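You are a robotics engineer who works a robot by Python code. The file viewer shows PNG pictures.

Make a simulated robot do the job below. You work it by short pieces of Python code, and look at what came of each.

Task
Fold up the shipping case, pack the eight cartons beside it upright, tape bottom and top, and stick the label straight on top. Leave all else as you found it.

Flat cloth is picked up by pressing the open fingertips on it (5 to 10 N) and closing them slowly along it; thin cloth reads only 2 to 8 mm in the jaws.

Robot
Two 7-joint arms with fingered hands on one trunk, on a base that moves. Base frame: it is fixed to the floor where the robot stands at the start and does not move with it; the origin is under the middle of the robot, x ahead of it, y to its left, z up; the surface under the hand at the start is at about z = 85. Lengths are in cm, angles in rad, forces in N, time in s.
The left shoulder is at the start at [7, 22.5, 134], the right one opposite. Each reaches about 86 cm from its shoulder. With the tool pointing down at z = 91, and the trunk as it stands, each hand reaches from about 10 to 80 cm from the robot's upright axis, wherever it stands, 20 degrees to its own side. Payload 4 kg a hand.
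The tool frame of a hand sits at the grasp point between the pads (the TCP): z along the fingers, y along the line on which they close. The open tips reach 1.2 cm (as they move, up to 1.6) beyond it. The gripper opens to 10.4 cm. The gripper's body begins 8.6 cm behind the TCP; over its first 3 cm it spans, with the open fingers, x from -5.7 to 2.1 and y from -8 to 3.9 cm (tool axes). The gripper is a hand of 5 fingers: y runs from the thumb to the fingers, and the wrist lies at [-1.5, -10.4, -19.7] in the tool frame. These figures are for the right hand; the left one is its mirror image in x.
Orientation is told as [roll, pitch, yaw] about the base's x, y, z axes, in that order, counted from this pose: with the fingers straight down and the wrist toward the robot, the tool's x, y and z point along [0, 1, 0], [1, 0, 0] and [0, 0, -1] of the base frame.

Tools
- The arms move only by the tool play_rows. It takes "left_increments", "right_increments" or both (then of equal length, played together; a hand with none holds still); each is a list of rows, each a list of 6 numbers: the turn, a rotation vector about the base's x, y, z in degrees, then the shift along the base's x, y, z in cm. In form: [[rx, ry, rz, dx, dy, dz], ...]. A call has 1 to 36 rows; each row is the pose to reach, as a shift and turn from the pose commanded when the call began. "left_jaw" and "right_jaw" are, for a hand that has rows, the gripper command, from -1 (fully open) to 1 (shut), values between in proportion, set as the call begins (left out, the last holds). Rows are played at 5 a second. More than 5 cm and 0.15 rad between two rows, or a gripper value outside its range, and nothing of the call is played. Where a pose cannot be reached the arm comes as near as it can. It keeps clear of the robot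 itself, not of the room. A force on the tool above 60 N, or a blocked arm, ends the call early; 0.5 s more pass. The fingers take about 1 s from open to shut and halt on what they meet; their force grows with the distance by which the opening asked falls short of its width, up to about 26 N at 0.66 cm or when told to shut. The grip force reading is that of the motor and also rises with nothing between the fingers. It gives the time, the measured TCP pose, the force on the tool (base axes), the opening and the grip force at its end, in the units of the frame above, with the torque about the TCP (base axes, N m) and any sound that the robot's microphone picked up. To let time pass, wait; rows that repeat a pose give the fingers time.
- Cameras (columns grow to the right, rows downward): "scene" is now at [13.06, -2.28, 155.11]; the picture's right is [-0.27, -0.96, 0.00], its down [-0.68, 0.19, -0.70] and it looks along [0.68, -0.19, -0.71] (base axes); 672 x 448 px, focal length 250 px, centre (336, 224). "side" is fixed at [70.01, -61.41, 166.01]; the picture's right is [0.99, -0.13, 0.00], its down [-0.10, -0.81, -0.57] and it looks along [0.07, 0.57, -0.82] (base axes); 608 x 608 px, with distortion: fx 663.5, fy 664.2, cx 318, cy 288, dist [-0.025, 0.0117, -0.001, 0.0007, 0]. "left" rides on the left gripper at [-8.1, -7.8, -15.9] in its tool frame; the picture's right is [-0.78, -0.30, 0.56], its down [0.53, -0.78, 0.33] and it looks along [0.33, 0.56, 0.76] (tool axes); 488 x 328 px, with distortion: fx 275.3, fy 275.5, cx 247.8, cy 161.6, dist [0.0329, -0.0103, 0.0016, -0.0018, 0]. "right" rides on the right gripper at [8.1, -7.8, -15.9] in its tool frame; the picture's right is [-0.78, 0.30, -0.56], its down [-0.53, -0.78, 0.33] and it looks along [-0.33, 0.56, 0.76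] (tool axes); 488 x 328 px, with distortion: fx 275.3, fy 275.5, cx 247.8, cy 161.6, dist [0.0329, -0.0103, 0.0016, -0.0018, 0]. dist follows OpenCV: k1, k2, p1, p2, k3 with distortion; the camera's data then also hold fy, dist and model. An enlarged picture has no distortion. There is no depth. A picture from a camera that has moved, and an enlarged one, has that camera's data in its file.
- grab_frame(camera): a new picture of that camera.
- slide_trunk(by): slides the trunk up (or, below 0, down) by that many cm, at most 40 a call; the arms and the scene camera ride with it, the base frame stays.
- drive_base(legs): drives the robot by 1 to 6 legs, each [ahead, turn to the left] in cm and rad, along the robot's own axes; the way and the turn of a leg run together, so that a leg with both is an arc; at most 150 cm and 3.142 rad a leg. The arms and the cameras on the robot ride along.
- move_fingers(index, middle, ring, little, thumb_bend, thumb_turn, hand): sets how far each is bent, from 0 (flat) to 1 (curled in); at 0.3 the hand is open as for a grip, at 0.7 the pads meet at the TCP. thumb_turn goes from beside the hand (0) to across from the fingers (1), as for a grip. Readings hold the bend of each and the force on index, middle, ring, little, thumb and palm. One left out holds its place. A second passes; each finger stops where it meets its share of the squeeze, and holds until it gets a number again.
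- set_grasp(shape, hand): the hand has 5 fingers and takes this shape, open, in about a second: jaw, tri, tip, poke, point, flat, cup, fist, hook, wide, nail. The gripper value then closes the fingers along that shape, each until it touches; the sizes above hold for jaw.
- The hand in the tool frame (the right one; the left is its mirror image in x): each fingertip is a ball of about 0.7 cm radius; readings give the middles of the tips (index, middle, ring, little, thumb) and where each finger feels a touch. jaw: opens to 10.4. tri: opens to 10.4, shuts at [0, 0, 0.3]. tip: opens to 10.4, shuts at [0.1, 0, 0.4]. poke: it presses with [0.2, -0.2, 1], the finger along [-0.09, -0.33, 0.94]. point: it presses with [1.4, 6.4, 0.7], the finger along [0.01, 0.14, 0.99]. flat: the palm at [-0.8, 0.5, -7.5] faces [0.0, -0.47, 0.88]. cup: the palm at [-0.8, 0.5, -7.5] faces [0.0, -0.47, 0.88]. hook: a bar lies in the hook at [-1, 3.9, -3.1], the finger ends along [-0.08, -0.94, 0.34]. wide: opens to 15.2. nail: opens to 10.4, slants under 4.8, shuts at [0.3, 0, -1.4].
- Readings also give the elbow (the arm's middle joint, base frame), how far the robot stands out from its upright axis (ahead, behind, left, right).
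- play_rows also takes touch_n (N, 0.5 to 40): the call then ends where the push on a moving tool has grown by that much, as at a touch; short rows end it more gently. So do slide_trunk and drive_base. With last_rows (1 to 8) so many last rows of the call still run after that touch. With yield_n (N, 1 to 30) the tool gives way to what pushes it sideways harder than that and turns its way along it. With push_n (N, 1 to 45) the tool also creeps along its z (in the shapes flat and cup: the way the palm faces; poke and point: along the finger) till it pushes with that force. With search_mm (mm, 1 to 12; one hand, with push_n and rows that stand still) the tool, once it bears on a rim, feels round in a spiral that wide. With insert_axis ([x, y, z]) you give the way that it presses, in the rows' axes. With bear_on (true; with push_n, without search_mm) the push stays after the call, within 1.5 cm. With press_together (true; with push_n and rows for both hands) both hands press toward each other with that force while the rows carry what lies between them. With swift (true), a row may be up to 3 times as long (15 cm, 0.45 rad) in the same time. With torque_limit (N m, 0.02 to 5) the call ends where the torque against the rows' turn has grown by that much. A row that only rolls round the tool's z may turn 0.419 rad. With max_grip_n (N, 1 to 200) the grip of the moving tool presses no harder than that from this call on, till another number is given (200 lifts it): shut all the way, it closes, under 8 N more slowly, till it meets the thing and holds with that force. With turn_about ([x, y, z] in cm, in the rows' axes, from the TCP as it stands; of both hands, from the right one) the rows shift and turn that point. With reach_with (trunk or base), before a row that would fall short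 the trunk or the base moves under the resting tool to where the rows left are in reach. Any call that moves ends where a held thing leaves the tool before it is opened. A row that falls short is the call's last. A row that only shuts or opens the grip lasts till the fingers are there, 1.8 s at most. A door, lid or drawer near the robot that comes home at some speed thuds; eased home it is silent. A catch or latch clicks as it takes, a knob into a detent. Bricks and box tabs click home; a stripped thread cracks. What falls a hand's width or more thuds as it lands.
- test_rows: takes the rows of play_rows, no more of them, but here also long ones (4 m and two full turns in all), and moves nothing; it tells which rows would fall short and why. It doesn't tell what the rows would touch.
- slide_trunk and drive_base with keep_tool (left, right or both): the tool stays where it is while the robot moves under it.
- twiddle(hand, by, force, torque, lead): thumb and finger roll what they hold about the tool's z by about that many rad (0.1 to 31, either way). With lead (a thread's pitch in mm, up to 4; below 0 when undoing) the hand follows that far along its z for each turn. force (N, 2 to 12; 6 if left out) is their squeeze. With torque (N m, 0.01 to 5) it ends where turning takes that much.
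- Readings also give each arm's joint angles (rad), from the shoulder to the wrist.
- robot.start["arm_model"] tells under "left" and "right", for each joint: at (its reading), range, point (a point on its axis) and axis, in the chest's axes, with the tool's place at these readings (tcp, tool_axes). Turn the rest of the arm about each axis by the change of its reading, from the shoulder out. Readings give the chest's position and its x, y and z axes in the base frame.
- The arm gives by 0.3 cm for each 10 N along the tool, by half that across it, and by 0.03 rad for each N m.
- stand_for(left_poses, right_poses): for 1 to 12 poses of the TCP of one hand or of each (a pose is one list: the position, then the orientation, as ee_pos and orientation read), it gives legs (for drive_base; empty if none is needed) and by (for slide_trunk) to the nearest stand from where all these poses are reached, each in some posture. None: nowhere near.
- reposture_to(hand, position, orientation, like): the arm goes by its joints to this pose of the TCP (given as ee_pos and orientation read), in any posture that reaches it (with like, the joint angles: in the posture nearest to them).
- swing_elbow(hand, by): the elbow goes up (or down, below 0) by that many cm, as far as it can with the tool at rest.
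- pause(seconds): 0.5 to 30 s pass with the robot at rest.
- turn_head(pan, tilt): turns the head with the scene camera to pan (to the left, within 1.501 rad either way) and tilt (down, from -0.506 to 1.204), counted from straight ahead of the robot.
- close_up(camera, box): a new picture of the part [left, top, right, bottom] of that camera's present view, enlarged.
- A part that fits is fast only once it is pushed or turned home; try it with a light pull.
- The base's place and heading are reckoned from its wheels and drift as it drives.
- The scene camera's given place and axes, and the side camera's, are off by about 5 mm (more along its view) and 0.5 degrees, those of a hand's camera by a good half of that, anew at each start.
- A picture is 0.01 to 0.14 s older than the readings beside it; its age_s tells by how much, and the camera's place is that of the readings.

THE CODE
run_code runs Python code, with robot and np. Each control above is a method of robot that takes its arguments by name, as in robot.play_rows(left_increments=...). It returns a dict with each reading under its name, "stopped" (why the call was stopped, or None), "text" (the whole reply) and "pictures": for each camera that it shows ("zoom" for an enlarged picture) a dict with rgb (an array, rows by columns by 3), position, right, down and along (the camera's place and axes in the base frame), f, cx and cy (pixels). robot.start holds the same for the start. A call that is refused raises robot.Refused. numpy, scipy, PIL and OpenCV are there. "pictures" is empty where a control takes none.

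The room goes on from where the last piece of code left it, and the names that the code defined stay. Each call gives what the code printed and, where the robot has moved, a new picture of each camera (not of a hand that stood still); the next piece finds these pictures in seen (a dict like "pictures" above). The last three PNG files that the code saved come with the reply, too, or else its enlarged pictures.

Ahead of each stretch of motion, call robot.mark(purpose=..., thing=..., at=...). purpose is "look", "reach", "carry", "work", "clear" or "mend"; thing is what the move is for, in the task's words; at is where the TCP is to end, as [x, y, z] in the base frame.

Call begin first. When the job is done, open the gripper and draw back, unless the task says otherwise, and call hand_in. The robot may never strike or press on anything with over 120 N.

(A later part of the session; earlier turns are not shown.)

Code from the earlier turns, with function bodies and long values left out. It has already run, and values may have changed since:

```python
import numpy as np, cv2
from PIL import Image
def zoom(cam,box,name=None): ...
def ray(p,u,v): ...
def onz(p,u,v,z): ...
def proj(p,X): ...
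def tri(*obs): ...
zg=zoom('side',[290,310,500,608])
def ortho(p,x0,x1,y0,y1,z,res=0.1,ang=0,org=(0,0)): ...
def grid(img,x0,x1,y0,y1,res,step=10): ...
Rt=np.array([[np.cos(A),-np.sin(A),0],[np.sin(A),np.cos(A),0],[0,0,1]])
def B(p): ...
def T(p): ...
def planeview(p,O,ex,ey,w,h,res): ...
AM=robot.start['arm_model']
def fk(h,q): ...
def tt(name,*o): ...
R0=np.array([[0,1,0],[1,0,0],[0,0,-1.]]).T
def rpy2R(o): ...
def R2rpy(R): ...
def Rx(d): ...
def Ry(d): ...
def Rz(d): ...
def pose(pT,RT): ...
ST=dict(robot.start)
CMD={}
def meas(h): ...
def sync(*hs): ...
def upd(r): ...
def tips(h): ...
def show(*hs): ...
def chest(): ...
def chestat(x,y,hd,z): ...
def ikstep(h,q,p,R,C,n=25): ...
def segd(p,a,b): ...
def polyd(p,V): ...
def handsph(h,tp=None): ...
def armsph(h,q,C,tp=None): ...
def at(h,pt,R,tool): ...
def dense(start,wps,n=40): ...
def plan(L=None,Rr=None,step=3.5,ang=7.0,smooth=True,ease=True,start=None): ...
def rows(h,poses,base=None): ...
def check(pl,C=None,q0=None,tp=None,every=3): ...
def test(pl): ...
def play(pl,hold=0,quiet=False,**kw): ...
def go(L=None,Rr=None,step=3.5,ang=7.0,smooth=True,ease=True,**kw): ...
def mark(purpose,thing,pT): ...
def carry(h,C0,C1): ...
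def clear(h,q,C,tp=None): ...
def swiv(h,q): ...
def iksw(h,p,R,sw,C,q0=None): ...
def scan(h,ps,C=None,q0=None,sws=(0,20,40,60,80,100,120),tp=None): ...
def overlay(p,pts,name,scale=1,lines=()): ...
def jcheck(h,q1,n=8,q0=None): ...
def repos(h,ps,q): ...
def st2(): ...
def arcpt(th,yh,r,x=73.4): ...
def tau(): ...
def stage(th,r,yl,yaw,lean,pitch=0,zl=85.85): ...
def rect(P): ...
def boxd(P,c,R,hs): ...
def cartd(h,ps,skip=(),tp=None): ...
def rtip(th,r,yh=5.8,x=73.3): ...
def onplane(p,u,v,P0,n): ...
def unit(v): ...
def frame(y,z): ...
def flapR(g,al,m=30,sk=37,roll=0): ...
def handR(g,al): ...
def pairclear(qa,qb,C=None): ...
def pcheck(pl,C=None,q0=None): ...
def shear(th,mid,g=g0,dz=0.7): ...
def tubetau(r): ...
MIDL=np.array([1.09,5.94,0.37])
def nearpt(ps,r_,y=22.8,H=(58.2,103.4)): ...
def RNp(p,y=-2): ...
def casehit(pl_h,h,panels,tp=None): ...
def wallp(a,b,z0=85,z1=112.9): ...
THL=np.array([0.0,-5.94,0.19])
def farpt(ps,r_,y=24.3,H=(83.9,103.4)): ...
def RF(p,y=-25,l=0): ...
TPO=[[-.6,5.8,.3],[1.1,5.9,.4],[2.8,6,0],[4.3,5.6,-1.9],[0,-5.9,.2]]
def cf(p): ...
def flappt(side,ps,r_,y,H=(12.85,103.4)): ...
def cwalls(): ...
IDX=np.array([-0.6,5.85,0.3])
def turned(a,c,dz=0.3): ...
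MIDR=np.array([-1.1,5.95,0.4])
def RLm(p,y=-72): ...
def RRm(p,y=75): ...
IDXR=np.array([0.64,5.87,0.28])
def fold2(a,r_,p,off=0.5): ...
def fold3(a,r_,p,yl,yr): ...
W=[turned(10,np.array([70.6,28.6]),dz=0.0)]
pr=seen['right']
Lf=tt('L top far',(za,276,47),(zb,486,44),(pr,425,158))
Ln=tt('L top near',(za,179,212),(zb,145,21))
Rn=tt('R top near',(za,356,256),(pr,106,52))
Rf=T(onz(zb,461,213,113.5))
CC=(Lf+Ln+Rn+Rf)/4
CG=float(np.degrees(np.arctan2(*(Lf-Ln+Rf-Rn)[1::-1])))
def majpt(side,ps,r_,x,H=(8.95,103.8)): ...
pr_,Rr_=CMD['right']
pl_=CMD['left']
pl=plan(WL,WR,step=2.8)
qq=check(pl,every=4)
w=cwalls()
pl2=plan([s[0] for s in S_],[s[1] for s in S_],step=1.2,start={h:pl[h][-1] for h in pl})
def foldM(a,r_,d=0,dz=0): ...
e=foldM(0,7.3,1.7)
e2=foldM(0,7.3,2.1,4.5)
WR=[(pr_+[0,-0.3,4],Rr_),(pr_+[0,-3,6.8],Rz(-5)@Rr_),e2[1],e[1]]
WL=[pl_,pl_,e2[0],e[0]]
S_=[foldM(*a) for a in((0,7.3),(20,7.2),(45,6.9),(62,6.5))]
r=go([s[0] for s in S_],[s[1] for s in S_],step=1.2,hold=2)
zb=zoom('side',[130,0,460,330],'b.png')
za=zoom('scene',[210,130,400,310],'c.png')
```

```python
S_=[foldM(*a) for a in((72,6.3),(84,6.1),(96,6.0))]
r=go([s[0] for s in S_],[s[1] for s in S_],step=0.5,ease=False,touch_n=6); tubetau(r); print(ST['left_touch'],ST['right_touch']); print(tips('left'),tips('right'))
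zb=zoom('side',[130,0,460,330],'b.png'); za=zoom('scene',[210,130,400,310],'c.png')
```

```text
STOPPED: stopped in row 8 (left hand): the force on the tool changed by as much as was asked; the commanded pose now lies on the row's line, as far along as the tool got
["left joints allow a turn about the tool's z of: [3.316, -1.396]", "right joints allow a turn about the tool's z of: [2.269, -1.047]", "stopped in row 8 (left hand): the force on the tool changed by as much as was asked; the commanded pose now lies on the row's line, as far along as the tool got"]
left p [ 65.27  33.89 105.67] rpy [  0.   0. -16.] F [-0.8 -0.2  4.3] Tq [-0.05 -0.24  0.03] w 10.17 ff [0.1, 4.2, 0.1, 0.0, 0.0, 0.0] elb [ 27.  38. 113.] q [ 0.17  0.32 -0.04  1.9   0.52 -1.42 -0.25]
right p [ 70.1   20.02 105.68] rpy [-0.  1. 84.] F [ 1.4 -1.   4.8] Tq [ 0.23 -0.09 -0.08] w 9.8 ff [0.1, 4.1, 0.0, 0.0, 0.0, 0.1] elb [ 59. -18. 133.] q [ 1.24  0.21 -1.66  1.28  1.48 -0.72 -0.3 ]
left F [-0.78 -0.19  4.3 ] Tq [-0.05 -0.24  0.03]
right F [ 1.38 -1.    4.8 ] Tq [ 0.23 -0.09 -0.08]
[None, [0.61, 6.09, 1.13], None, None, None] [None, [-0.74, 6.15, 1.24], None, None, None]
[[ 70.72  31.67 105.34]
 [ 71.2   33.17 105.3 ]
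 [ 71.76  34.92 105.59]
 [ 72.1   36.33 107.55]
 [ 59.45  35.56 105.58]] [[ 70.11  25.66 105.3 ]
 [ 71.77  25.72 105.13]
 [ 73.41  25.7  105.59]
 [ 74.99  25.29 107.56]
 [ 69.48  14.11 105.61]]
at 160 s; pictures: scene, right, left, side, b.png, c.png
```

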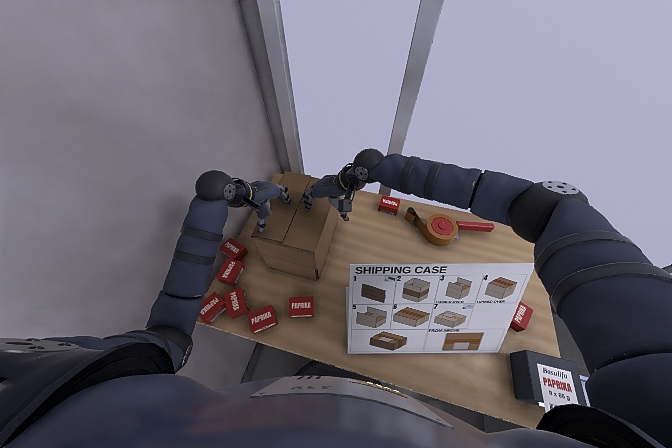

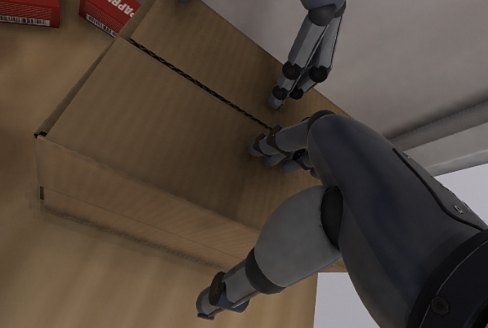

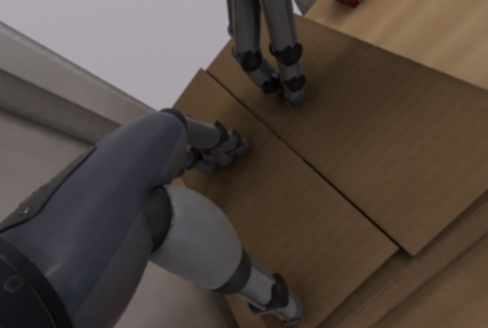

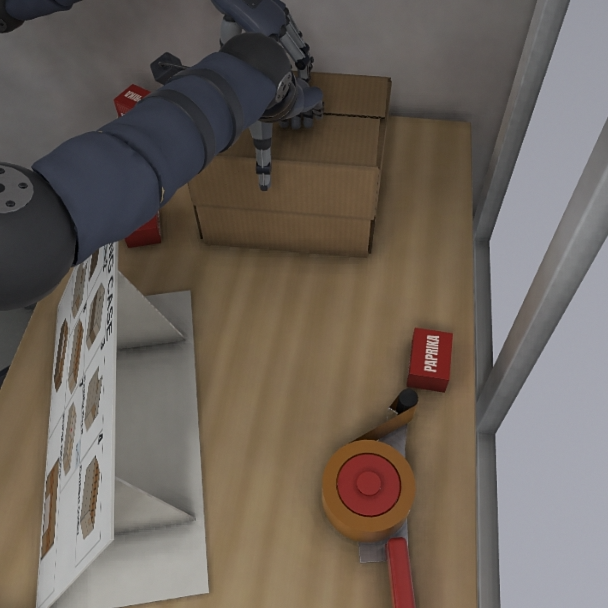

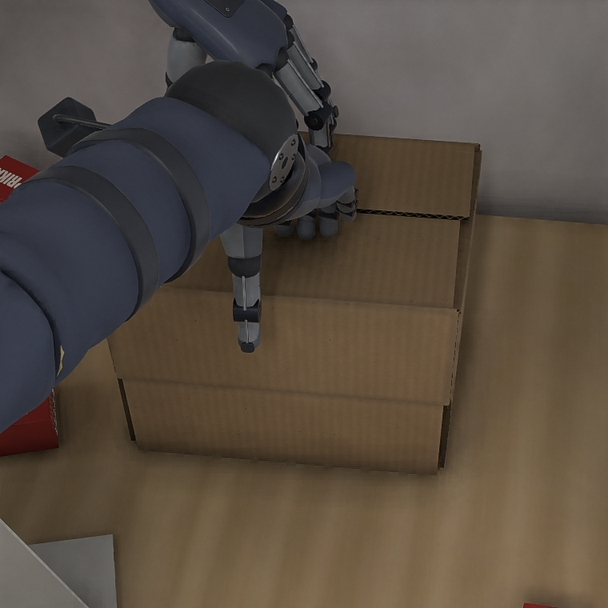

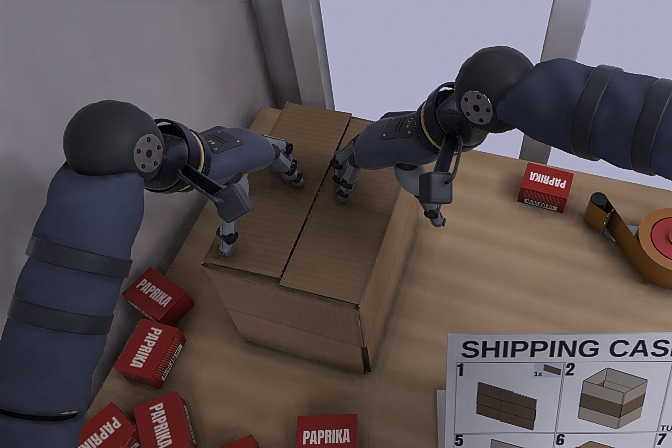

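```python
pf=seen['left']
s1=tt('seam near L',(za,279,278),(pf,399,247)); s2=tt('seam near R',(za,280,286),(pf,412,256)); s3=tt('seam far',(za,351,114),(zb,468,217),(pf,203,69))
print('seam dir',np.degrees(np.arctan2(*(s3-s1)[1::-1])))
HG=np.array([89.97,-27.5,87.9]); GY=8.3
TPH=[[1.0,1.6,-1.0],[-1,1.6,-1.0],[-2.8,1.8,-1.2],[-4.5,2.2,-2.3],[5,-1,-6]]
def hookpose(p,db,dz=0):
    R=Rz(GY)@Ry(p)@R0; return at('right',HG+Rz(GY)@np.array([db,0,dz]),R,(0,3.9,-3.1))
for hd,zc in((8,143.8),(30,143.8),(35,143.8),(35,138),(42,143.8),(42,139)):
    C=chestat(18.1,3.6,hd,zc); print(hd,zc)
    scan('right',hookpose(20,4),C,sws=(70,100),tp=TPH)
```

```text
seam near L [ 57.87  28.63 105.99] [0.09, 0.09]
seam near R [ 57.36  28.52 105.16] [0.13, 0.13]
seam far [ 83.51  29.14 104.78] [0.34, 0.13, 0.42]
seam dir 1.1375622563333856
8 143.8
  sw 70 70 e0.19 sign 3.4(12) wall 66.2(0) elb [ 56. -23. 126.] [ 1.   0.3 -1.1  0.1  1.3 -0.6 -0.3]
  sw 100 100 e0.19 sign 3.5(12) wall 66.2(0) elb [ 56. -23. 126.] [ 1.   0.3 -1.6  0.1  1.9 -0.6 -0.3]
30 143.8
  sw 70 70 e0.01 sign 5.8(10) wall 60.9(0) elb [ 62. -21. 126.] [ 0.7  0.7 -0.7  0.1  1.4 -0.7 -0.5]
  sw 100 100 e0.01 sign 5.9(10) wall 60.9(0) elb [ 62. -21. 126.] [ 0.8  0.7 -1.3  0.1  2.  -0.7 -0.5]
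35 143.8
  sw 70 70 e0.00 sign 4.8(10) wall 59.3(0) elb [ 61. -23. 125.] [ 0.5  0.8 -0.4  0.3  1.3 -0.8 -0.4]
  sw 100 100 e0.00 sign 5.9(10) wall 59.3(0) elb [ 62. -24. 126.] [ 0.6  0.9 -1.   0.3  1.8 -0.7 -0.4]
35 138
  sw 70 70 e0.00 sign 0.2(10) wall 59.3(0) elb [ 57. -29. 120.] [ 0.2  1.  -0.2  0.8  1.1 -0.9 -0.1]
  sw 100 100 e0.00 sign 3.7(10) wall 59.3(0) elb [ 60. -30. 124.] [ 0.4  1.1 -0.8  0.8  1.5 -0.7 -0.1]
42 143.8
  sw 70 70 e0.00 sign 4.3(10) wall 57.0(0) elb [ 60. -23. 124.] [ 0.2  0.9 -0.1  0.4  1.2 -0.8 -0.4]
  sw 100 100 e0.00 sign 6.0(10) wall 57.0(0) elb [ 62. -24. 126.] [ 0.3  1.  -0.6  0.4  1.7 -0.7 -0.4]
42 139
  sw 70 70 e0.00 sign 0.7(10) wall 57.0(0) elb [ 58. -27. 120.] [-0.   1.   0.1  0.8  1.1 -0.9 -0.2]
  sw 100 100 e0.00 sign 4.1(10) wall 57.0(0) elb [ 60. -29. 125.] [ 0.   1.1 -0.4  0.8  1.5 -0.7 -0.1]
at 160 s; pictures: none, as the robot has not moved
```

```python
import inspect
a=robot.grab_frame(camera='side')['pictures']['side']; b=robot.grab_frame(camera='scene')['pictures']['scene']
Image.fromarray(cv2.resize(a['rgb'],None,fx=1.8,fy=1.8,interpolation=cv2.INTER_CUBIC)).save('a.png')
Image.fromarray(cv2.resize(b['rgb'],None,fx=1.8,fy=1.8,interpolation=cv2.INTER_CUBIC)).save('b.png')
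Image.fromarray(zg['rgb']).save('c.png')
show()
print(HG,GY,CC,CG)
```

```text
left p [ 65.27  33.89 105.67] rpy [  0.   0. -16.] F [-0.8 -0.2  4.3] Tq [-0.05 -0.24  0.03] w 10.17 ff [0.1, 4.2, 0.1, 0.0, 0.0, 0.0] elb [ 27.  38. 113.] q [ 0.17  0.32 -0.04  1.9   0.52 -1.42 -0.25]
right p [ 70.1   20.02 105.68] rpy [-0.  1. 84.] F [ 1.4 -1.   4.8] Tq [ 0.23 -0.09 -0.08] w 9.8 ff [0.1, 4.1, 0.0, 0.0, 0.0, 0.1] elb [ 59. -18. 133.] q [ 1.24  0.21 -1.66  1.28  1.48 -0.72 -0.3 ]
[ 89.97 -27.5   87.9 ] 8.3 [70.73 28.57  0.  ] 0.7262512738538527
at 162 s; pictures: a.png, b.png, c.png
```

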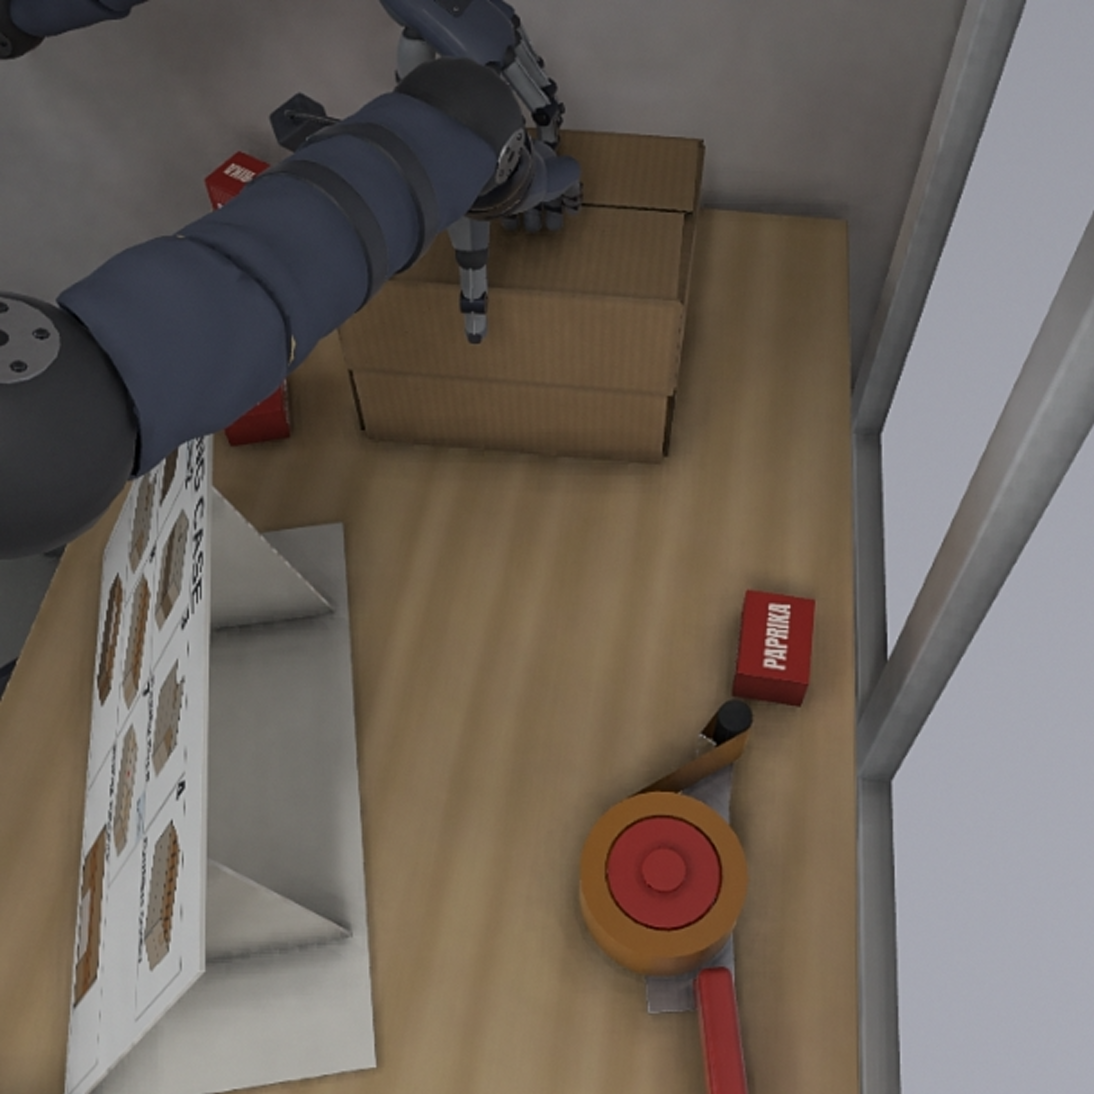

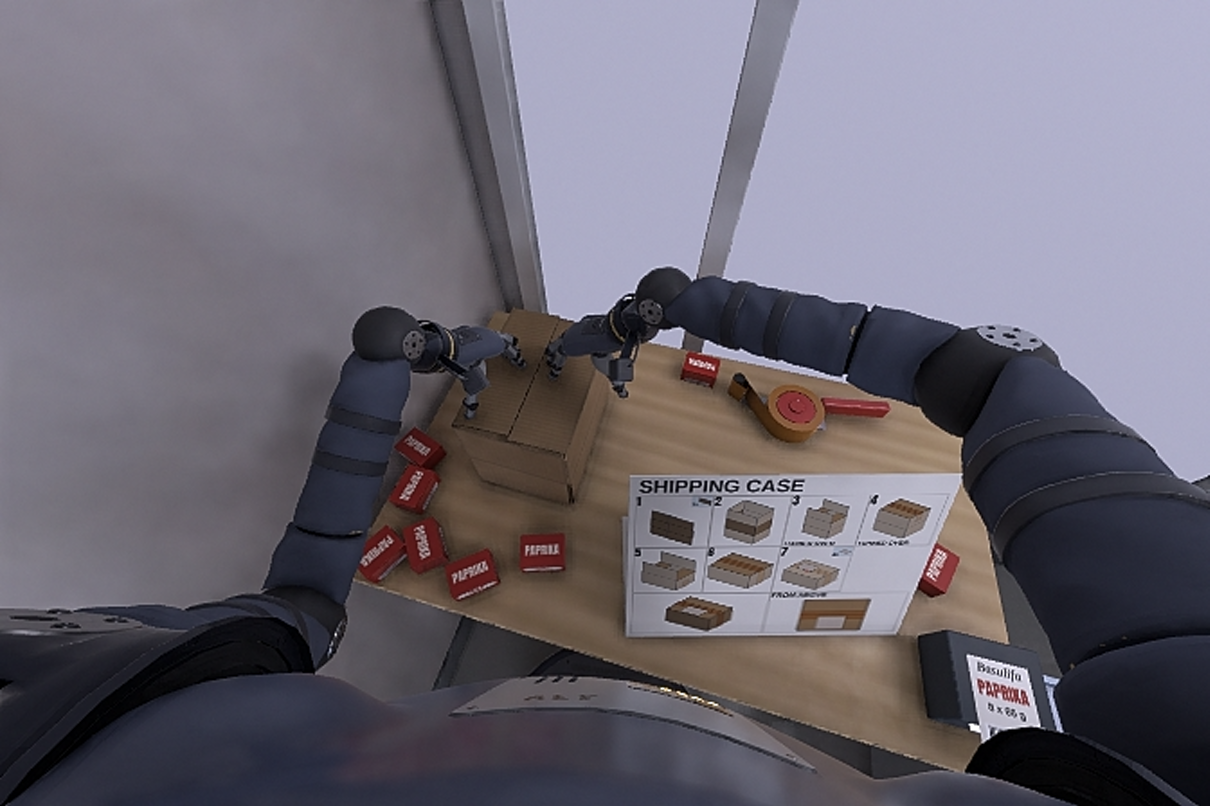

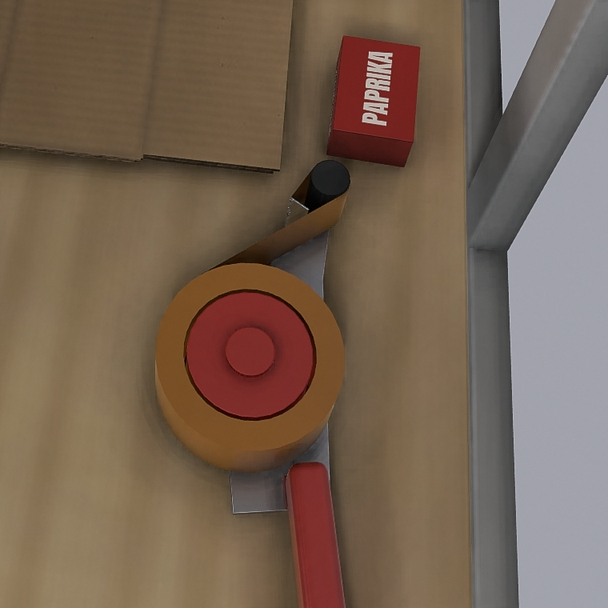

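```python
z1=zoom('scene',[340,255,540,365],'a.png')
z2=zoom('scene',[395,195,505,255],'b.png')
z3=zoom('side',[310,370,450,510],'c.png')
```

```text
at 164 s; pictures: a.png, b.png, c.png
```

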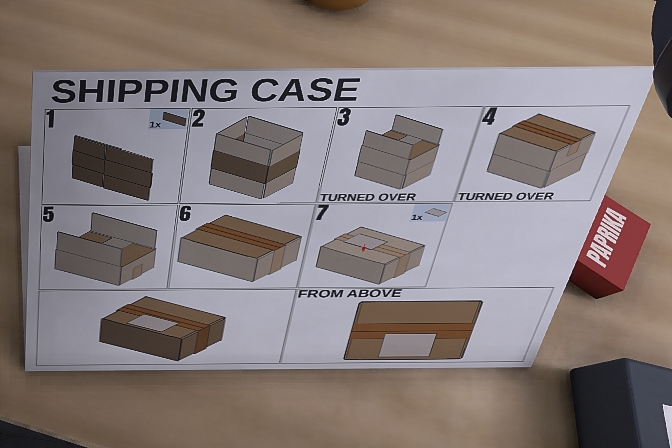

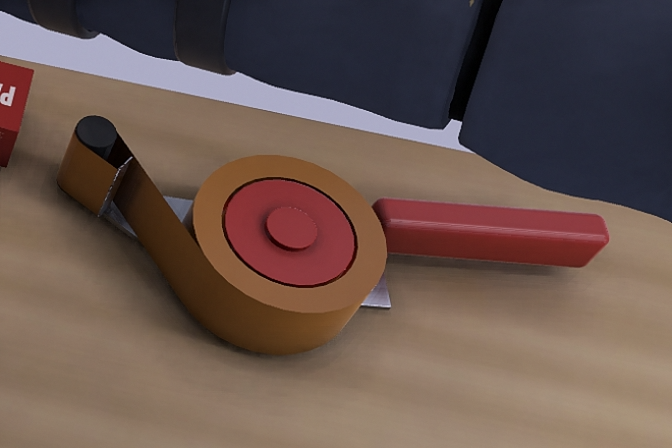

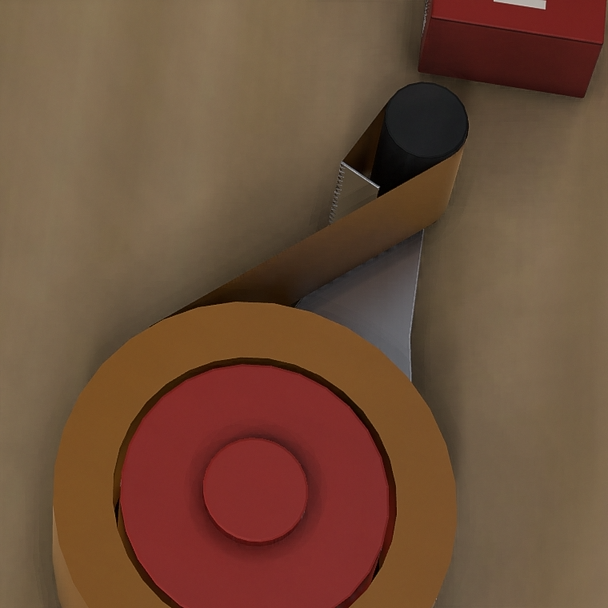

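```python
print(np.array(AM['left']['range']).round(2).tolist()); print(np.array(AM['right']['range']).round(2).tolist())
print(chest()); print(IDX,MIDL,THL,IDXR,MIDR)
print(tips('left').round(2)); print(tips('right').round(2))
print({k:v for k,v in ST.items() if 'finger' in k or 'stand' in k or 'trunk' in k})
pp,RR,P,Ax=fk('right',np.array(ST['right_joint angles'])); print(P.round(1), np.linalg.norm(P[3]-P[1]),np.linalg.norm(P[5]-P[3]))
for hd in (8,38):
    C=chestat(18.1,3.6,hd,143.8)
    for yaw in (-35,-50,-65):
        print('hd',hd,'yaw',yaw); scan('left',(np.array([63,29,105.7]),Rz(yaw)@R0),C,sws=(0,20,40))
```

```text
[[-1.15, 2.97], [-0.4, 2.57], [-2.57, 2.57], [0.03, 2.51], [-2.86, 2.86], [-2.01, 2.01], [-3.0, 3.0]]
[[-1.15, 2.97], [-0.4, 2.57], [-2.57, 2.57], [0.03, 2.51], [-2.86, 2.86], [-2.01, 2.01], [-3.0, 3.0]]
(array([ 17.83,   3.54, 143.88]), array([[ 0.99, -0.14, -0.  ],
       [ 0.14,  0.99, -0.  ],
       [ 0.  ,  0.  ,  1.  ]]))
[-0.6   5.85  0.3 ] [1.09 5.94 0.37] [ 0.   -5.94  0.19] [0.64 5.87 0.28] [-1.1   5.95  0.4 ]
[[ 70.72  31.67 105.34]
 [ 71.2   33.17 105.3 ]
 [ 71.76  34.92 105.59]
 [ 72.1   36.33 107.55]
 [ 59.45  35.56 105.58]]
[[ 70.11  25.66 105.3 ]
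 [ 71.77  25.72 105.13]
 [ 73.41  25.7  105.59]
 [ 74.99  25.29 107.56]
 [ 69.48  14.11 105.61]]
{'left_finger forces': [0.1, 4.2, 0.1, 0.0, 0.0, 0.0], 'left_fingertips': [[-0.58, 5.86, 0.28], [0.99, 5.89, 0.32], [2.83, 5.93, 0.03], [4.28, 5.84, -1.93], [-0.05, -6.05, 0.14]], 'right_finger forces': [0.1, 4.1, 0.0, 0.0, 0.0, 0.1], 'right_fingertips': [[0.58, 5.61, 0.29], [-1.07, 5.85, 0.47], [-2.7, 5.99, 0.01], [-4.33, 5.72, -1.94], [0.0, -5.94, 0.16]], 'trunk travel left (down, up)': [-93.4, 0.6], 'stands out': [60.5, 27.0, 38.9, 34.3]}
[[  7.  -15.5   0. ]
 [  7.  -22.5   0. ]
 [ 16.1 -24.6  -3.1]
 [ 37.9 -27.5 -10.7]
 [ 43.8 -19.8 -13.5]
 [ 52.8  -1.3 -18.3]
 [ 53.7   1.8 -22.8]] 33.064025791243445 31.065109241897616
hd 8 yaw -35
  sw 0 0 e0.00 sign 17.7(18) wall 14.0(17) elb [ 29.  29. 111.] [ 0.1  0.   0.1  1.9  0.5 -1.6 -0.7]
  sw 20 20 e0.00 sign 17.7(18) wall 11.3(7) elb [ 27.  37. 113.] [ 0.1  0.3 -0.1  1.9  0.7 -1.5 -0.5]
  sw 40 40 e0.00 sign 17.7(18) wall 3.4(7) elb [ 27.  45. 117.] [ 0.2  0.6 -0.3  1.9  0.8 -1.3 -0.3]
hd 8 yaw -50
  sw 0 0 e0.00 sign 19.4(24) wall 12.2(17) elb [ 31.  30. 112.] [ 0.2  0.   0.2  1.9  0.6 -1.8 -1. ]
  sw 20 20 e0.00 sign 19.4(24) wall 10.7(7) elb [ 29.  38. 113.] [ 0.2  0.3 -0.1  1.9  0.8 -1.6 -0.7]
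  sw 40 40 e0.00 sign 19.4(24) wall 3.2(7) elb [ 28.  45. 117.] [ 0.3  0.6 -0.3  1.9  1.  -1.3 -0.6]
hd 8 yaw -65
  sw 0 0 e0.00 sign 18.6(27) wall 11.1(17) elb [ 33.  30. 113.] [ 0.3  0.1  0.2  1.8  0.7 -1.9 -1.2]
  sw 20 20 e0.00 sign 18.6(27) wall 10.3(7) elb [ 31.  38. 114.] [ 0.3  0.3 -0.1  1.8  0.9 -1.7 -1. ]
  sw 40 40 e0.00 sign 18.6(27) wall 3.2(7) elb [ 30.  45. 118.] [ 0.3  0.6 -0.3  1.8  1.1 -1.4 -0.8]
hd 38 yaw -35
  sw 0 0 e0.00 sign 17.7(18) wall 14.0(17) elb [ 27.  30. 116.] [ 0.5 -0.2 -0.4  1.5  0.5 -1.5 -0.8]
  sw 20 20 e0.00 sign 17.7(18) wall 12.2(7) elb [ 25.  36. 117.] [ 0.6 -0.  -0.6  1.5  0.7 -1.4 -0.6]
  sw 40 40 e0.00 sign 17.7(18) wall 6.1(7) elb [ 25.  42. 120.] [ 0.7  0.2 -0.9  1.5  0.9 -1.2 -0.4]
hd 38 yaw -50
  sw 0 0 e0.00 sign 19.4(24) wall 12.2(17) elb [ 28.  30. 117.] [ 0.5 -0.2 -0.4  1.3  0.6 -1.6 -1. ]
  sw 20 20 e0.00 sign 19.4(24) wall 11.9(7) elb [ 27.  37. 118.] [ 0.6 -0.  -0.6  1.3  0.8 -1.4 -0.8]
  sw 40 40 e0.00 sign 19.4(24) wall 6.2(7) elb [ 27.  42. 121.] [ 0.8  0.1 -0.9  1.3  1.1 -1.3 -0.7]
hd 38 yaw -65
  sw 0 0 e0.00 sign 18.6(27) wall 11.1(17) elb [ 31.  31. 119.] [ 0.6 -0.2 -0.3  1.2  0.6 -1.7 -1.3]
  sw 20 20 e0.00 sign 18.6(27) wall 11.1(17) elb [ 29.  37. 120.] [ 0.7 -0.1 -0.6  1.2  0.9 -1.5 -1.1]
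  sw 40 40 e0.00 sign 18.6(27) wall 6.8(7) elb [ 29.  42. 122.] [ 0.8  0.1 -0.9  1.2  1.2 -1.4 -1. ]
at 164 s; pictures: none, as the robot has not moved
```

```python
def Gm(e,yaw=0):
    t=np.radians(e); return Rz(yaw)@np.array([[-np.sin(t),0,-np.cos(t)],[np.cos(t),0,-np.sin(t)],[0,-1,0]]).T
HR=Ry(20)@R0     # hand axes in gun frame
ROLT=np.array([0,2.5,-4.2])+HR.T@np.array([3.0,21.8,0])   # roller centre in tool frame (guess)
def gunpose(pr,e,yaw=0):
    R=Gm(e,yaw)@HR; return at('right',pr,R,ROLT)
key={'far':((84.8,28.8,99),80),'faredge':((84.4,28.8,105.3),78),'mid':((72,28.8,105.6),60),'nearedge':((57,28.8,105.4),38),'near':((56.3,28.8,98),35),'cut':((56.3,28.8,98),55)}
for hd in (30,38):
  C=chestat(17.9,3.55,hd,143.8)
  print('==== hd',hd)
  print('grasp'); scan('right',hookpose(20,3.5),C,sws=(60,80,100,120))
  for k,(pr,e) in key.items():
    ps=gunpose(np.array(pr),e); print(k,ps[0].round(0)); 
    scan('right',ps,C,q0=[1.2,0.2,-1.6,1.3,1.5,-0.7,-1.8],sws=(40,70,100))
```

```text
==== hd 30
grasp
  sw 60 60 e0.00 sign 5.7(10) wall 61.0(0) elb [ 61. -21. 126.] [ 0.7  0.7 -0.6  0.1  1.3 -0.7 -0.5]
  sw 80 80 e0.00 sign 5.7(10) wall 61.0(0) elb [ 61. -21. 126.] [ 0.7  0.7 -1.   0.1  1.7 -0.7 -0.5]
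  sw 100 100 e0.00 sign 5.7(10) wall 61.0(0) elb [ 61. -21. 126.] [ 0.8  0.7 -1.3  0.1  2.  -0.7 -0.5]
  sw 120 120 e0.00 sign 5.7(10) wall 61.0(0) elb [ 61. -21. 126.] [ 0.8  0.7 -1.7  0.1  2.4 -0.7 -0.5]
far [ 88.  32. 122.]
  sw 40 31 e0.20 sign 7.8(7) wall 18.8(28) elb [ 62.  -8. 125.] [ 0.9  0.3 -0.4  1.   1.9 -1.2 -3. ]
  sw 70 48 e0.23 sign 10.4(7) wall 18.6(28) elb [ 64. -11. 127.] [ 0.9  0.4 -0.7  1.   2.1 -1.  -3. ]
  sw 100 63 e0.28 sign 13.7(7) wall 18.5(29) elb [ 65. -13. 130.] [ 1.   0.5 -1.   1.   2.3 -0.9 -3. ]
faredge [ 87.  32. 128.]
  sw 40 33 e0.10 sign 9.8(7) wall 18.8(28) elb [ 63.  -9. 126.] [ 0.9  0.4 -0.4  1.   1.9 -1.2 -3. ]
  sw 70 52 e0.15 sign 13.0(7) wall 18.7(28) elb [ 65. -12. 129.] [ 1.   0.5 -0.8  1.1  2.2 -1.  -3. ]
  sw 100 67 e0.21 sign 16.5(7) wall 18.6(28) elb [ 66. -14. 133.] [ 1.1  0.6 -1.1  1.1  2.4 -0.9 -3. ]
mid [ 67.  32. 128.]
  sw 40 40 e0.00 sign 2.9(7) wall 18.9(28) elb [ 57. -17. 119.] [ 0.5  0.5 -0.6  1.8  1.6 -0.8 -2.9]
  sw 70 67 e0.02 sign 11.0(7) wall 18.9(28) elb [ 63. -21. 128.] [ 0.9  0.7 -1.1  1.8  2.  -0.5 -3. ]
  sw 100 84 e0.09 sign 18.2(7) wall 18.6(28) elb [ 66. -21. 135.] [ 1.2  0.8 -1.5  1.9  2.2 -0.2 -3. ]
nearedge [ 44.  32. 124.]
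  sw 40 40 e0.00 sign 3.9(7) wall 18.9(28) elb [ 53. -18. 116.] [ 0.4  0.5 -1.1  2.3  0.4 -0.7 -2.3]
  sw 70 70 e0.00 sign 7.8(18) wall 18.9(28) elb [ 63. -15. 126.] [ 0.9  0.6 -1.6  2.3 -0.1 -0.6 -1.4]
  sw 100 100 e0.00 sign 7.8(18) wall 18.9(28) elb [ 68.  -8. 139.] [ 1.4  0.4 -2.1  2.3 -0.5 -0.8 -0.6]
near [ 42.  32. 116.]
  sw 40 40 e0.00 sign 3.7(18) wall 18.9(28) elb [ 51. -20. 116.] [ 0.3  0.5 -1.3  2.2  0.2 -0.4 -2.2]
  sw 70 70 e0.00 sign 3.7(18) wall 18.9(28) elb [ 61. -15. 124.] [ 0.8  0.5 -1.8  2.2 -0.5 -0.5 -1.2]
  sw 100 100 e0.00 sign 3.7(18) wall 18.9(28) elb [ 66.  -6. 134.] [ 1.3  0.3 -2.3  2.2 -0.8 -0.8 -0.6]
cut [ 49.  32. 120.]
  sw 40 40 e0.00 sign 3.4(18) wall 18.9(28) elb [ 51. -20. 116.] [ 0.3  0.5 -0.9  2.1  1.  -0.5 -2.6]
  sw 70 70 e0.00 sign 3.4(18) wall 18.9(28) elb [ 61. -19. 125.] [ 0.8  0.7 -1.5  2.1  0.1 -0.2 -1.4]
  sw 100 100 e0.00 sign 3.4(18) wall 18.9(28) elb [ 67. -13. 136.] [ 1.3  0.6 -2.1  2.1 -1.  -0.5 -0. ]
==== hd 38
grasp
  sw 60 60 e0.00 sign 3.5(10) wall 58.4(0) elb [ 59. -24. 123.] [ 0.3  0.8 -0.1  0.4  1.1 -0.8 -0.4]
  sw 80 80 e0.00 sign 4.5(10) wall 58.4(0) elb [ 60. -24. 125.] [ 0.4  0.9 -0.4  0.4  1.4 -0.7 -0.3]
  sw 100 100 e0.00 sign 5.7(11) wall 58.4(0) elb [ 61. -25. 126.] [ 0.4  1.  -0.8  0.4  1.7 -0.7 -0.3]
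  sw 120 120 e0.00 sign 6.7(11) wall 58.4(0) elb [ 62. -25. 128.] [ 0.5  1.  -1.2  0.4  2.1 -0.6 -0.4]
far [ 88.  32. 122.]
  sw 40 31 e0.15 sign 6.5(7) wall 18.7(28) elb [ 63.  -8. 123.] [ 0.7  0.5 -0.3  1.1  1.9 -1.2 -3. ]
  sw 70 49 e0.19 sign 9.6(7) wall 18.6(28) elb [ 65. -11. 126.] [ 0.8  0.6 -0.6  1.1  2.1 -1.  -3. ]
  sw 100 63 e0.24 sign 13.1(7) wall 18.4(28) elb [ 67. -13. 129.] [ 0.9  0.7 -0.8  1.2  2.3 -0.9 -3. ]
faredge [ 87.  32. 128.]
  sw 40 35 e0.06 sign 8.7(7) wall 18.8(28) elb [ 64.  -9. 125.] [ 0.8  0.5 -0.3  1.1  2.  -1.2 -3. ]
  sw 70 54 e0.12 sign 12.4(7) wall 18.7(28) elb [ 66. -13. 128.] [ 0.9  0.7 -0.6  1.2  2.2 -1.  -3. ]
  sw 100 67 e0.18 sign 16.2(7) wall 18.5(28) elb [ 68. -15. 132.] [ 1.   0.8 -0.9  1.3  2.4 -0.8 -3. ]
mid [ 67.  32. 128.]
  sw 40 40 e0.00 sign 1.9(7) wall 18.9(28) elb [ 57. -16. 118.] [ 0.4  0.6 -0.3  1.9  1.6 -0.9 -2.8]
  sw 70 69 e0.01 sign 11.1(7) wall 18.9(28) elb [ 64. -21. 128.] [ 0.7  0.9 -0.9  1.9  2.  -0.4 -3. ]
  sw 100 85 e0.08 sign 18.8(7) wall 18.6(28) elb [ 67. -21. 136.] [ 1.1  1.  -1.4  2.   2.1 -0.2 -3. ]
nearedge [ 44.  32. 124.]
  sw 40 40 e0.00 sign 2.6(7) wall 18.9(28) elb [ 54. -18. 117.] [ 0.3  0.6 -1.   2.4  0.3 -0.7 -2.2]
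  sw 70 70 e0.00 sign 7.8(18) wall 18.9(28) elb [ 65. -14. 126.] [ 0.8  0.7 -1.6  2.4 -0.2 -0.7 -1.3]
  sw 100 100 e0.00 sign 7.8(18) wall 18.9(28) elb [ 70.  -6. 138.] [ 1.4  0.6 -2.2  2.4 -0.6 -0.9 -0.7]
near [ 42.  32. 116.]
  sw 40 40 e0.00 sign 3.7(18) wall 18.9(28) elb [ 53. -19. 116.] [ 0.2  0.6 -1.2  2.2 -0.  -0.4 -2.1]
  sw 70 70 e0.00 sign 3.7(18) wall 18.9(28) elb [ 64. -13. 124.] [ 0.8  0.7 -1.8  2.2 -0.6 -0.6 -1.1]
  sw 100 100 e0.00 sign 3.7(18) wall 18.9(28) elb [ 68.  -3. 133.] [ 1.3  0.5 -2.3  2.2 -0.8 -0.9 -0.6]
cut [ 49.  32. 120.]
  sw 40 40 e0.00 sign 3.4(18) wall 18.9(28) elb [ 52. -21. 116.] [ 0.1  0.6 -0.8  2.2  0.9 -0.5 -2.6]
  sw 70 70 e0.00 sign 3.4(18) wall 18.9(28) elb [ 63. -19. 125.] [ 0.6  0.8 -1.4  2.2 -0.1 -0.2 -1.2]
  sw 100 100 e0.00 sign 3.4(18) wall 18.9(28) elb [ 69. -12. 136.] [ 1.3  0.8 -2.1  2.2 -1.  -0.5 -0.1]
at 164 s; pictures: none, as the robot has not moved
```

```python
def P6(ps): return [float(v) for v in np.r_[B(ps[0]),R2rpy(Rt@ps[1])]]
r=robot.stand_for(left_poses=[P6((np.array([63,29,105.7]),Rz(-50)@R0))],right_poses=[P6(hookpose(20,3.5)),P6(gunpose(np.array((84.8,28.8,99)),80)),P6(gunpose(np.array((56.3,28.8,98)),35))])
print(r['text'])
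z1=zoom('scene',[200,290,520,448],'a.png')
z2=zoom('scene',[235,165,375,290],'b.png')
z3=zoom('side',[290,60,420,190],'c.png')
print(robot.start['text'][:3000])
```

```text
legs: [[15.0, 0.0], [0.0, 0.262]]
by: 0.0
time: 0.0
left_ee_pos: [54.19, 30.31, 100.36]
left_orientation: [-0.001, 0.001, 0.0]
left_contact_force: [-0.3, 0.9, 1.2]
left_torque: [0.02, -0.01, 0.01]
left_width: 10.36
left_grip_force: 0.1
left_shape: jaw
left_bend: [0.3, 0.3, 0.3, 0.3, 0.3, 0.97]
left_finger forces: [0.1, 0.0, 0.0, 0.0, 0.0, 0.0]
left_fingertips: [[-0.58, 5.8, 0.31], [1.09, 5.94, 0.37], [2.88, 5.99, 0.01], [4.28, 5.62, -1.9], [0.01, -5.94, 0.19]]
left_joint angles: [0.265, 0.518, -0.103, 1.909, 0.436, -1.445, 0.253]
left_elbow: [16.64, 38.56, 106.78]
right_ee_pos: [41.82, -14.2, 107.3]
right_orientation: [0.0, 0.0, 0.002]
right_contact_force: [-0.2, 0.0, -0.2]
right_torque: [0.0, 0.0, 0.03]
right_width: 10.36
right_grip_force: 0.2
right_shape: jaw
right_bend: [0.3, 0.3, 0.3, 0.3, 0.3, 0.97]
right_finger forces: [0.0, 0.0, 0.0, 0.1, 0.0, 0.1]
right_fingertips: [[0.66, 5.8, 0.26], [-1.15, 5.92, 0.48], [-2.74, 5.96, -0.05], [-4.31, 5.72, -1.88], [-0.05, -5.96, 0.19]]
right_joint angles: [0.248, 0.225, -0.41, 2.426, 0.038, -1.974, 0.478]
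right_elbow: [16.55, -29.36, 103.02]
trunk travel left (down, up): [-83.5, 10.5]
robot x, y, heading: [-0.42, 0.1, -0.002]
stands out: [61.7, 27.0, 45.9, 35.9]
chest position: [-0.05, -0.01, 134.1]
chest axes: [[1.0, 0.0, -0.0002], [0.0, 1.0, -0.0001], [0.0002, 0.0001, 1.0]]
head pan, tilt: [-0.278, 0.789]
at 167 s; pictures: scene, side, a.png, b.png, c.png
```

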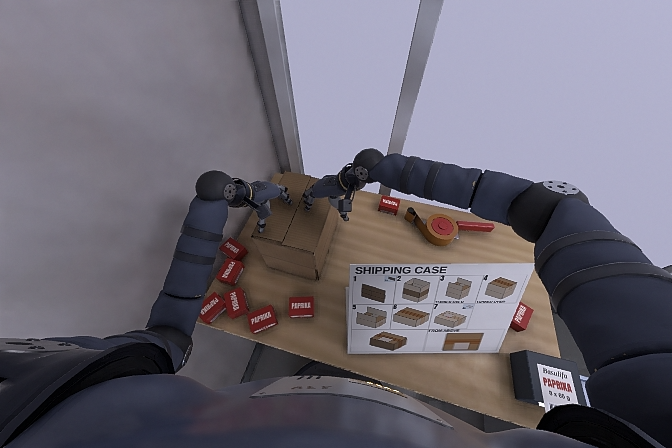

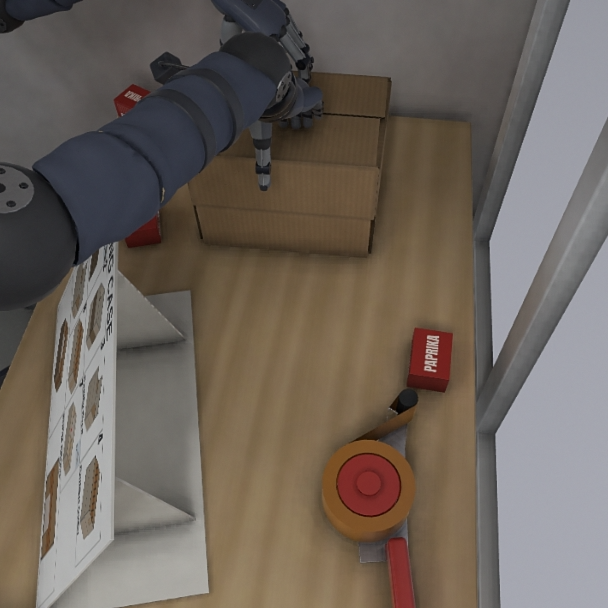

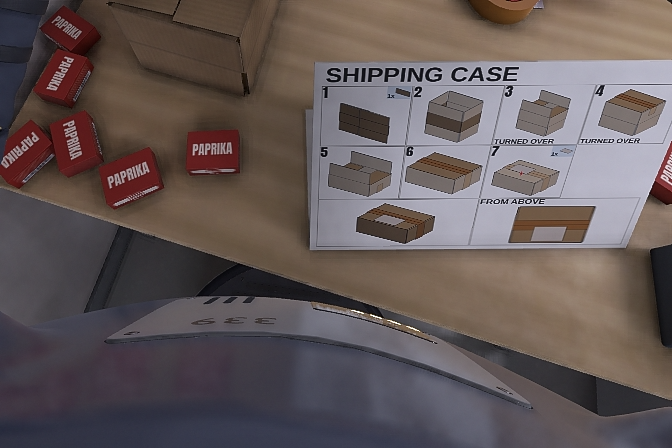

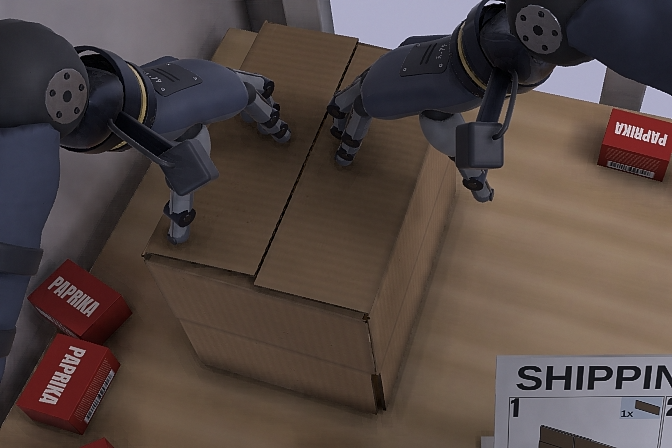

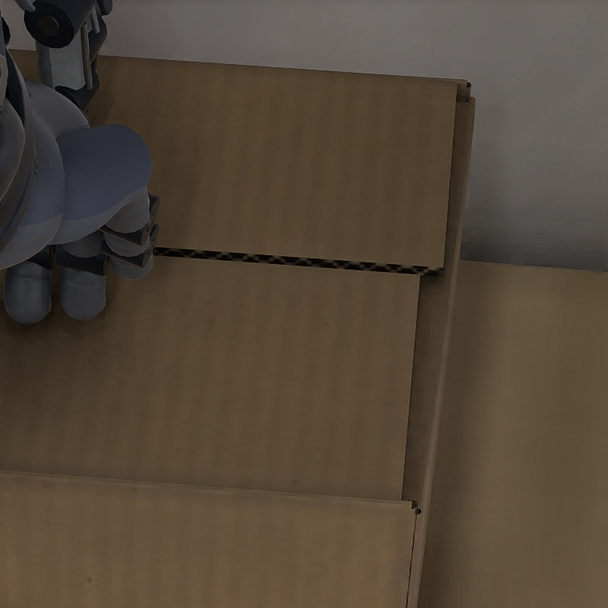

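```python
q={h:np.array(ST[h+'_joint angles']) for h in('left','right')}
for hd in np.arange(8,39,5):
    C=chestat(17.9,3.55,hd,143.88)
    for h in q:
        q[h],e1,e2=ikstep(h,q[h],*meas(h),C); print(hd,h[0],round(e1,2),clear(h,q[h],C),round(swiv(h,q[h])),q[h].round(2))
print(CMD['left'][0],CMD['right'][0])
```

```text
8 l 0.0 sign 19.0(18) wall 10.6(7) elb [ 27.  38. 113.] 21 [ 0.16  0.32 -0.04  1.9   0.52 -1.42 -0.25]
8 r 0.0 sign 10.5(18) wall 27.5(28) elb [ 59. -18. 133.] 86 [ 1.24  0.2  -1.65  1.27  1.48 -0.73 -0.31]
13 l 0.0 sign 19.0(18) wall 11.1(7) elb [ 27.  37. 113.] 19 [ 0.25  0.27 -0.14  1.83  0.5  -1.42 -0.27]
13 r 0.0 sign 10.5(18) wall 27.5(28) elb [ 61. -19. 134.] 88 [ 1.25  0.33 -1.67  1.38  1.43 -0.7  -0.22]
18 l 0.0 sign 19.0(18) wall 11.6(7) elb [ 27.  37. 114.] 17 [ 0.32  0.21 -0.23  1.76  0.48 -1.41 -0.29]
18 r 0.0 sign 10.5(18) wall 27.5(28) elb [ 63. -19. 134.] 90 [ 1.26  0.46 -1.68  1.48  1.38 -0.67 -0.13]
23 l 0.0 sign 19.0(18) wall 12.0(17) elb [ 27.  36. 114.] 15 [ 0.39  0.14 -0.31  1.68  0.47 -1.4  -0.31]
23 r 0.0 sign 10.5(18) wall 27.5(28) elb [ 65. -19. 135.] 92 [ 1.26  0.59 -1.69  1.57  1.32 -0.65 -0.04]
28 l 0.0 sign 19.0(18) wall 12.0(17) elb [ 27.  36. 115.] 14 [ 0.44  0.07 -0.38  1.6   0.46 -1.38 -0.34]
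28 r 0.0 sign 10.5(18) wall 27.5(28) elb [ 66. -19. 135.] 94 [ 1.25  0.72 -1.7   1.66  1.27 -0.63  0.03]
33 l 0.0 sign 19.0(18) wall 12.0(17) elb [ 27.  35. 116.] 13 [ 0.5  -0.   -0.44  1.5   0.45 -1.36 -0.37]
33 r 0.0 sign 10.5(18) wall 27.5(28) elb [ 67. -19. 136.] 95 [ 1.24  0.85 -1.7   1.74  1.21 -0.61  0.1 ]
38 l 0.0 sign 19.0(18) wall 12.0(17) elb [ 26.  34. 117.] 12 [ 0.55 -0.08 -0.5   1.41  0.45 -1.33 -0.4 ]
38 r 0.0 sign 10.5(18) wall 27.5(28) elb [ 68. -19. 137.] 97 [ 1.22  0.98 -1.7   1.81  1.16 -0.59  0.16]
[ 65.27  33.89 105.67] [ 70.1   20.02 105.68]
at 167 s; pictures: none, as the robot has not moved
```

```python
mark('reach','tape gun',hookpose(20,0)[0])
r=upd(robot.drive_base(legs=[[0,float(np.radians(30))]],keep_tool='both')); print(r['stopped']); print([l for l in r['text'].split('\n') if not l.startswith(('left_','right_'))])
r=upd(robot.turn_head(pan=-0.42,tilt=0.95))
sync(); show(); print(chest())
z2=zoom('scene',[200,130,400,300],'b.png')
```

```text
None
['time: 172.0', 'trunk travel left (down, up): [-93.2, 0.8]', 'robot x, y, heading: [18.23, -1.13, 0.436]', 'stands out: [63.7, 27.0, 30.8, 55.9]', 'chest position: [18.2, -0.88, 143.79]', 'chest axes: [[0.9049, 0.4257, 0.0009], [-0.4257, 0.9049, -0.0006], [-0.0011, 0.0002, 1.0]]', 'head pan, tilt: [0.122, 0.981]']
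left p [ 64.98  34.68 106.22] rpy [  0.   0. -16.] F [-1.4  1.3  4.4] Tq [-0.05 -0.28  0.04] w 10.42 ff [0.1, 4.2, 0.0, 0.0, 0.1, 0.1] elb [ 26.  35. 116.] q [ 0.55 -0.08 -0.5   1.41  0.45 -1.34 -0.39]
right p [ 69.54  20.97 105.82] rpy [-0.  1. 85.] F [0.1 0.8 2.3] Tq [ 0.23 -0.06 -0.04] w 9.76 ff [0.1, 3.5, 0.0, 0.1, 0.1, 0.0] elb [ 69. -19. 137.] q [ 1.21  0.99 -1.68  1.82  1.17 -0.61  0.15]
(array([ 17.91,   3.53, 143.79]), array([[ 0.78, -0.63, -0.  ],
       [ 0.63,  0.78, -0.  ],
       [ 0.  , -0.  ,  1.  ]]))
at 173 s; pictures: scene, right, left, side, b.png
```

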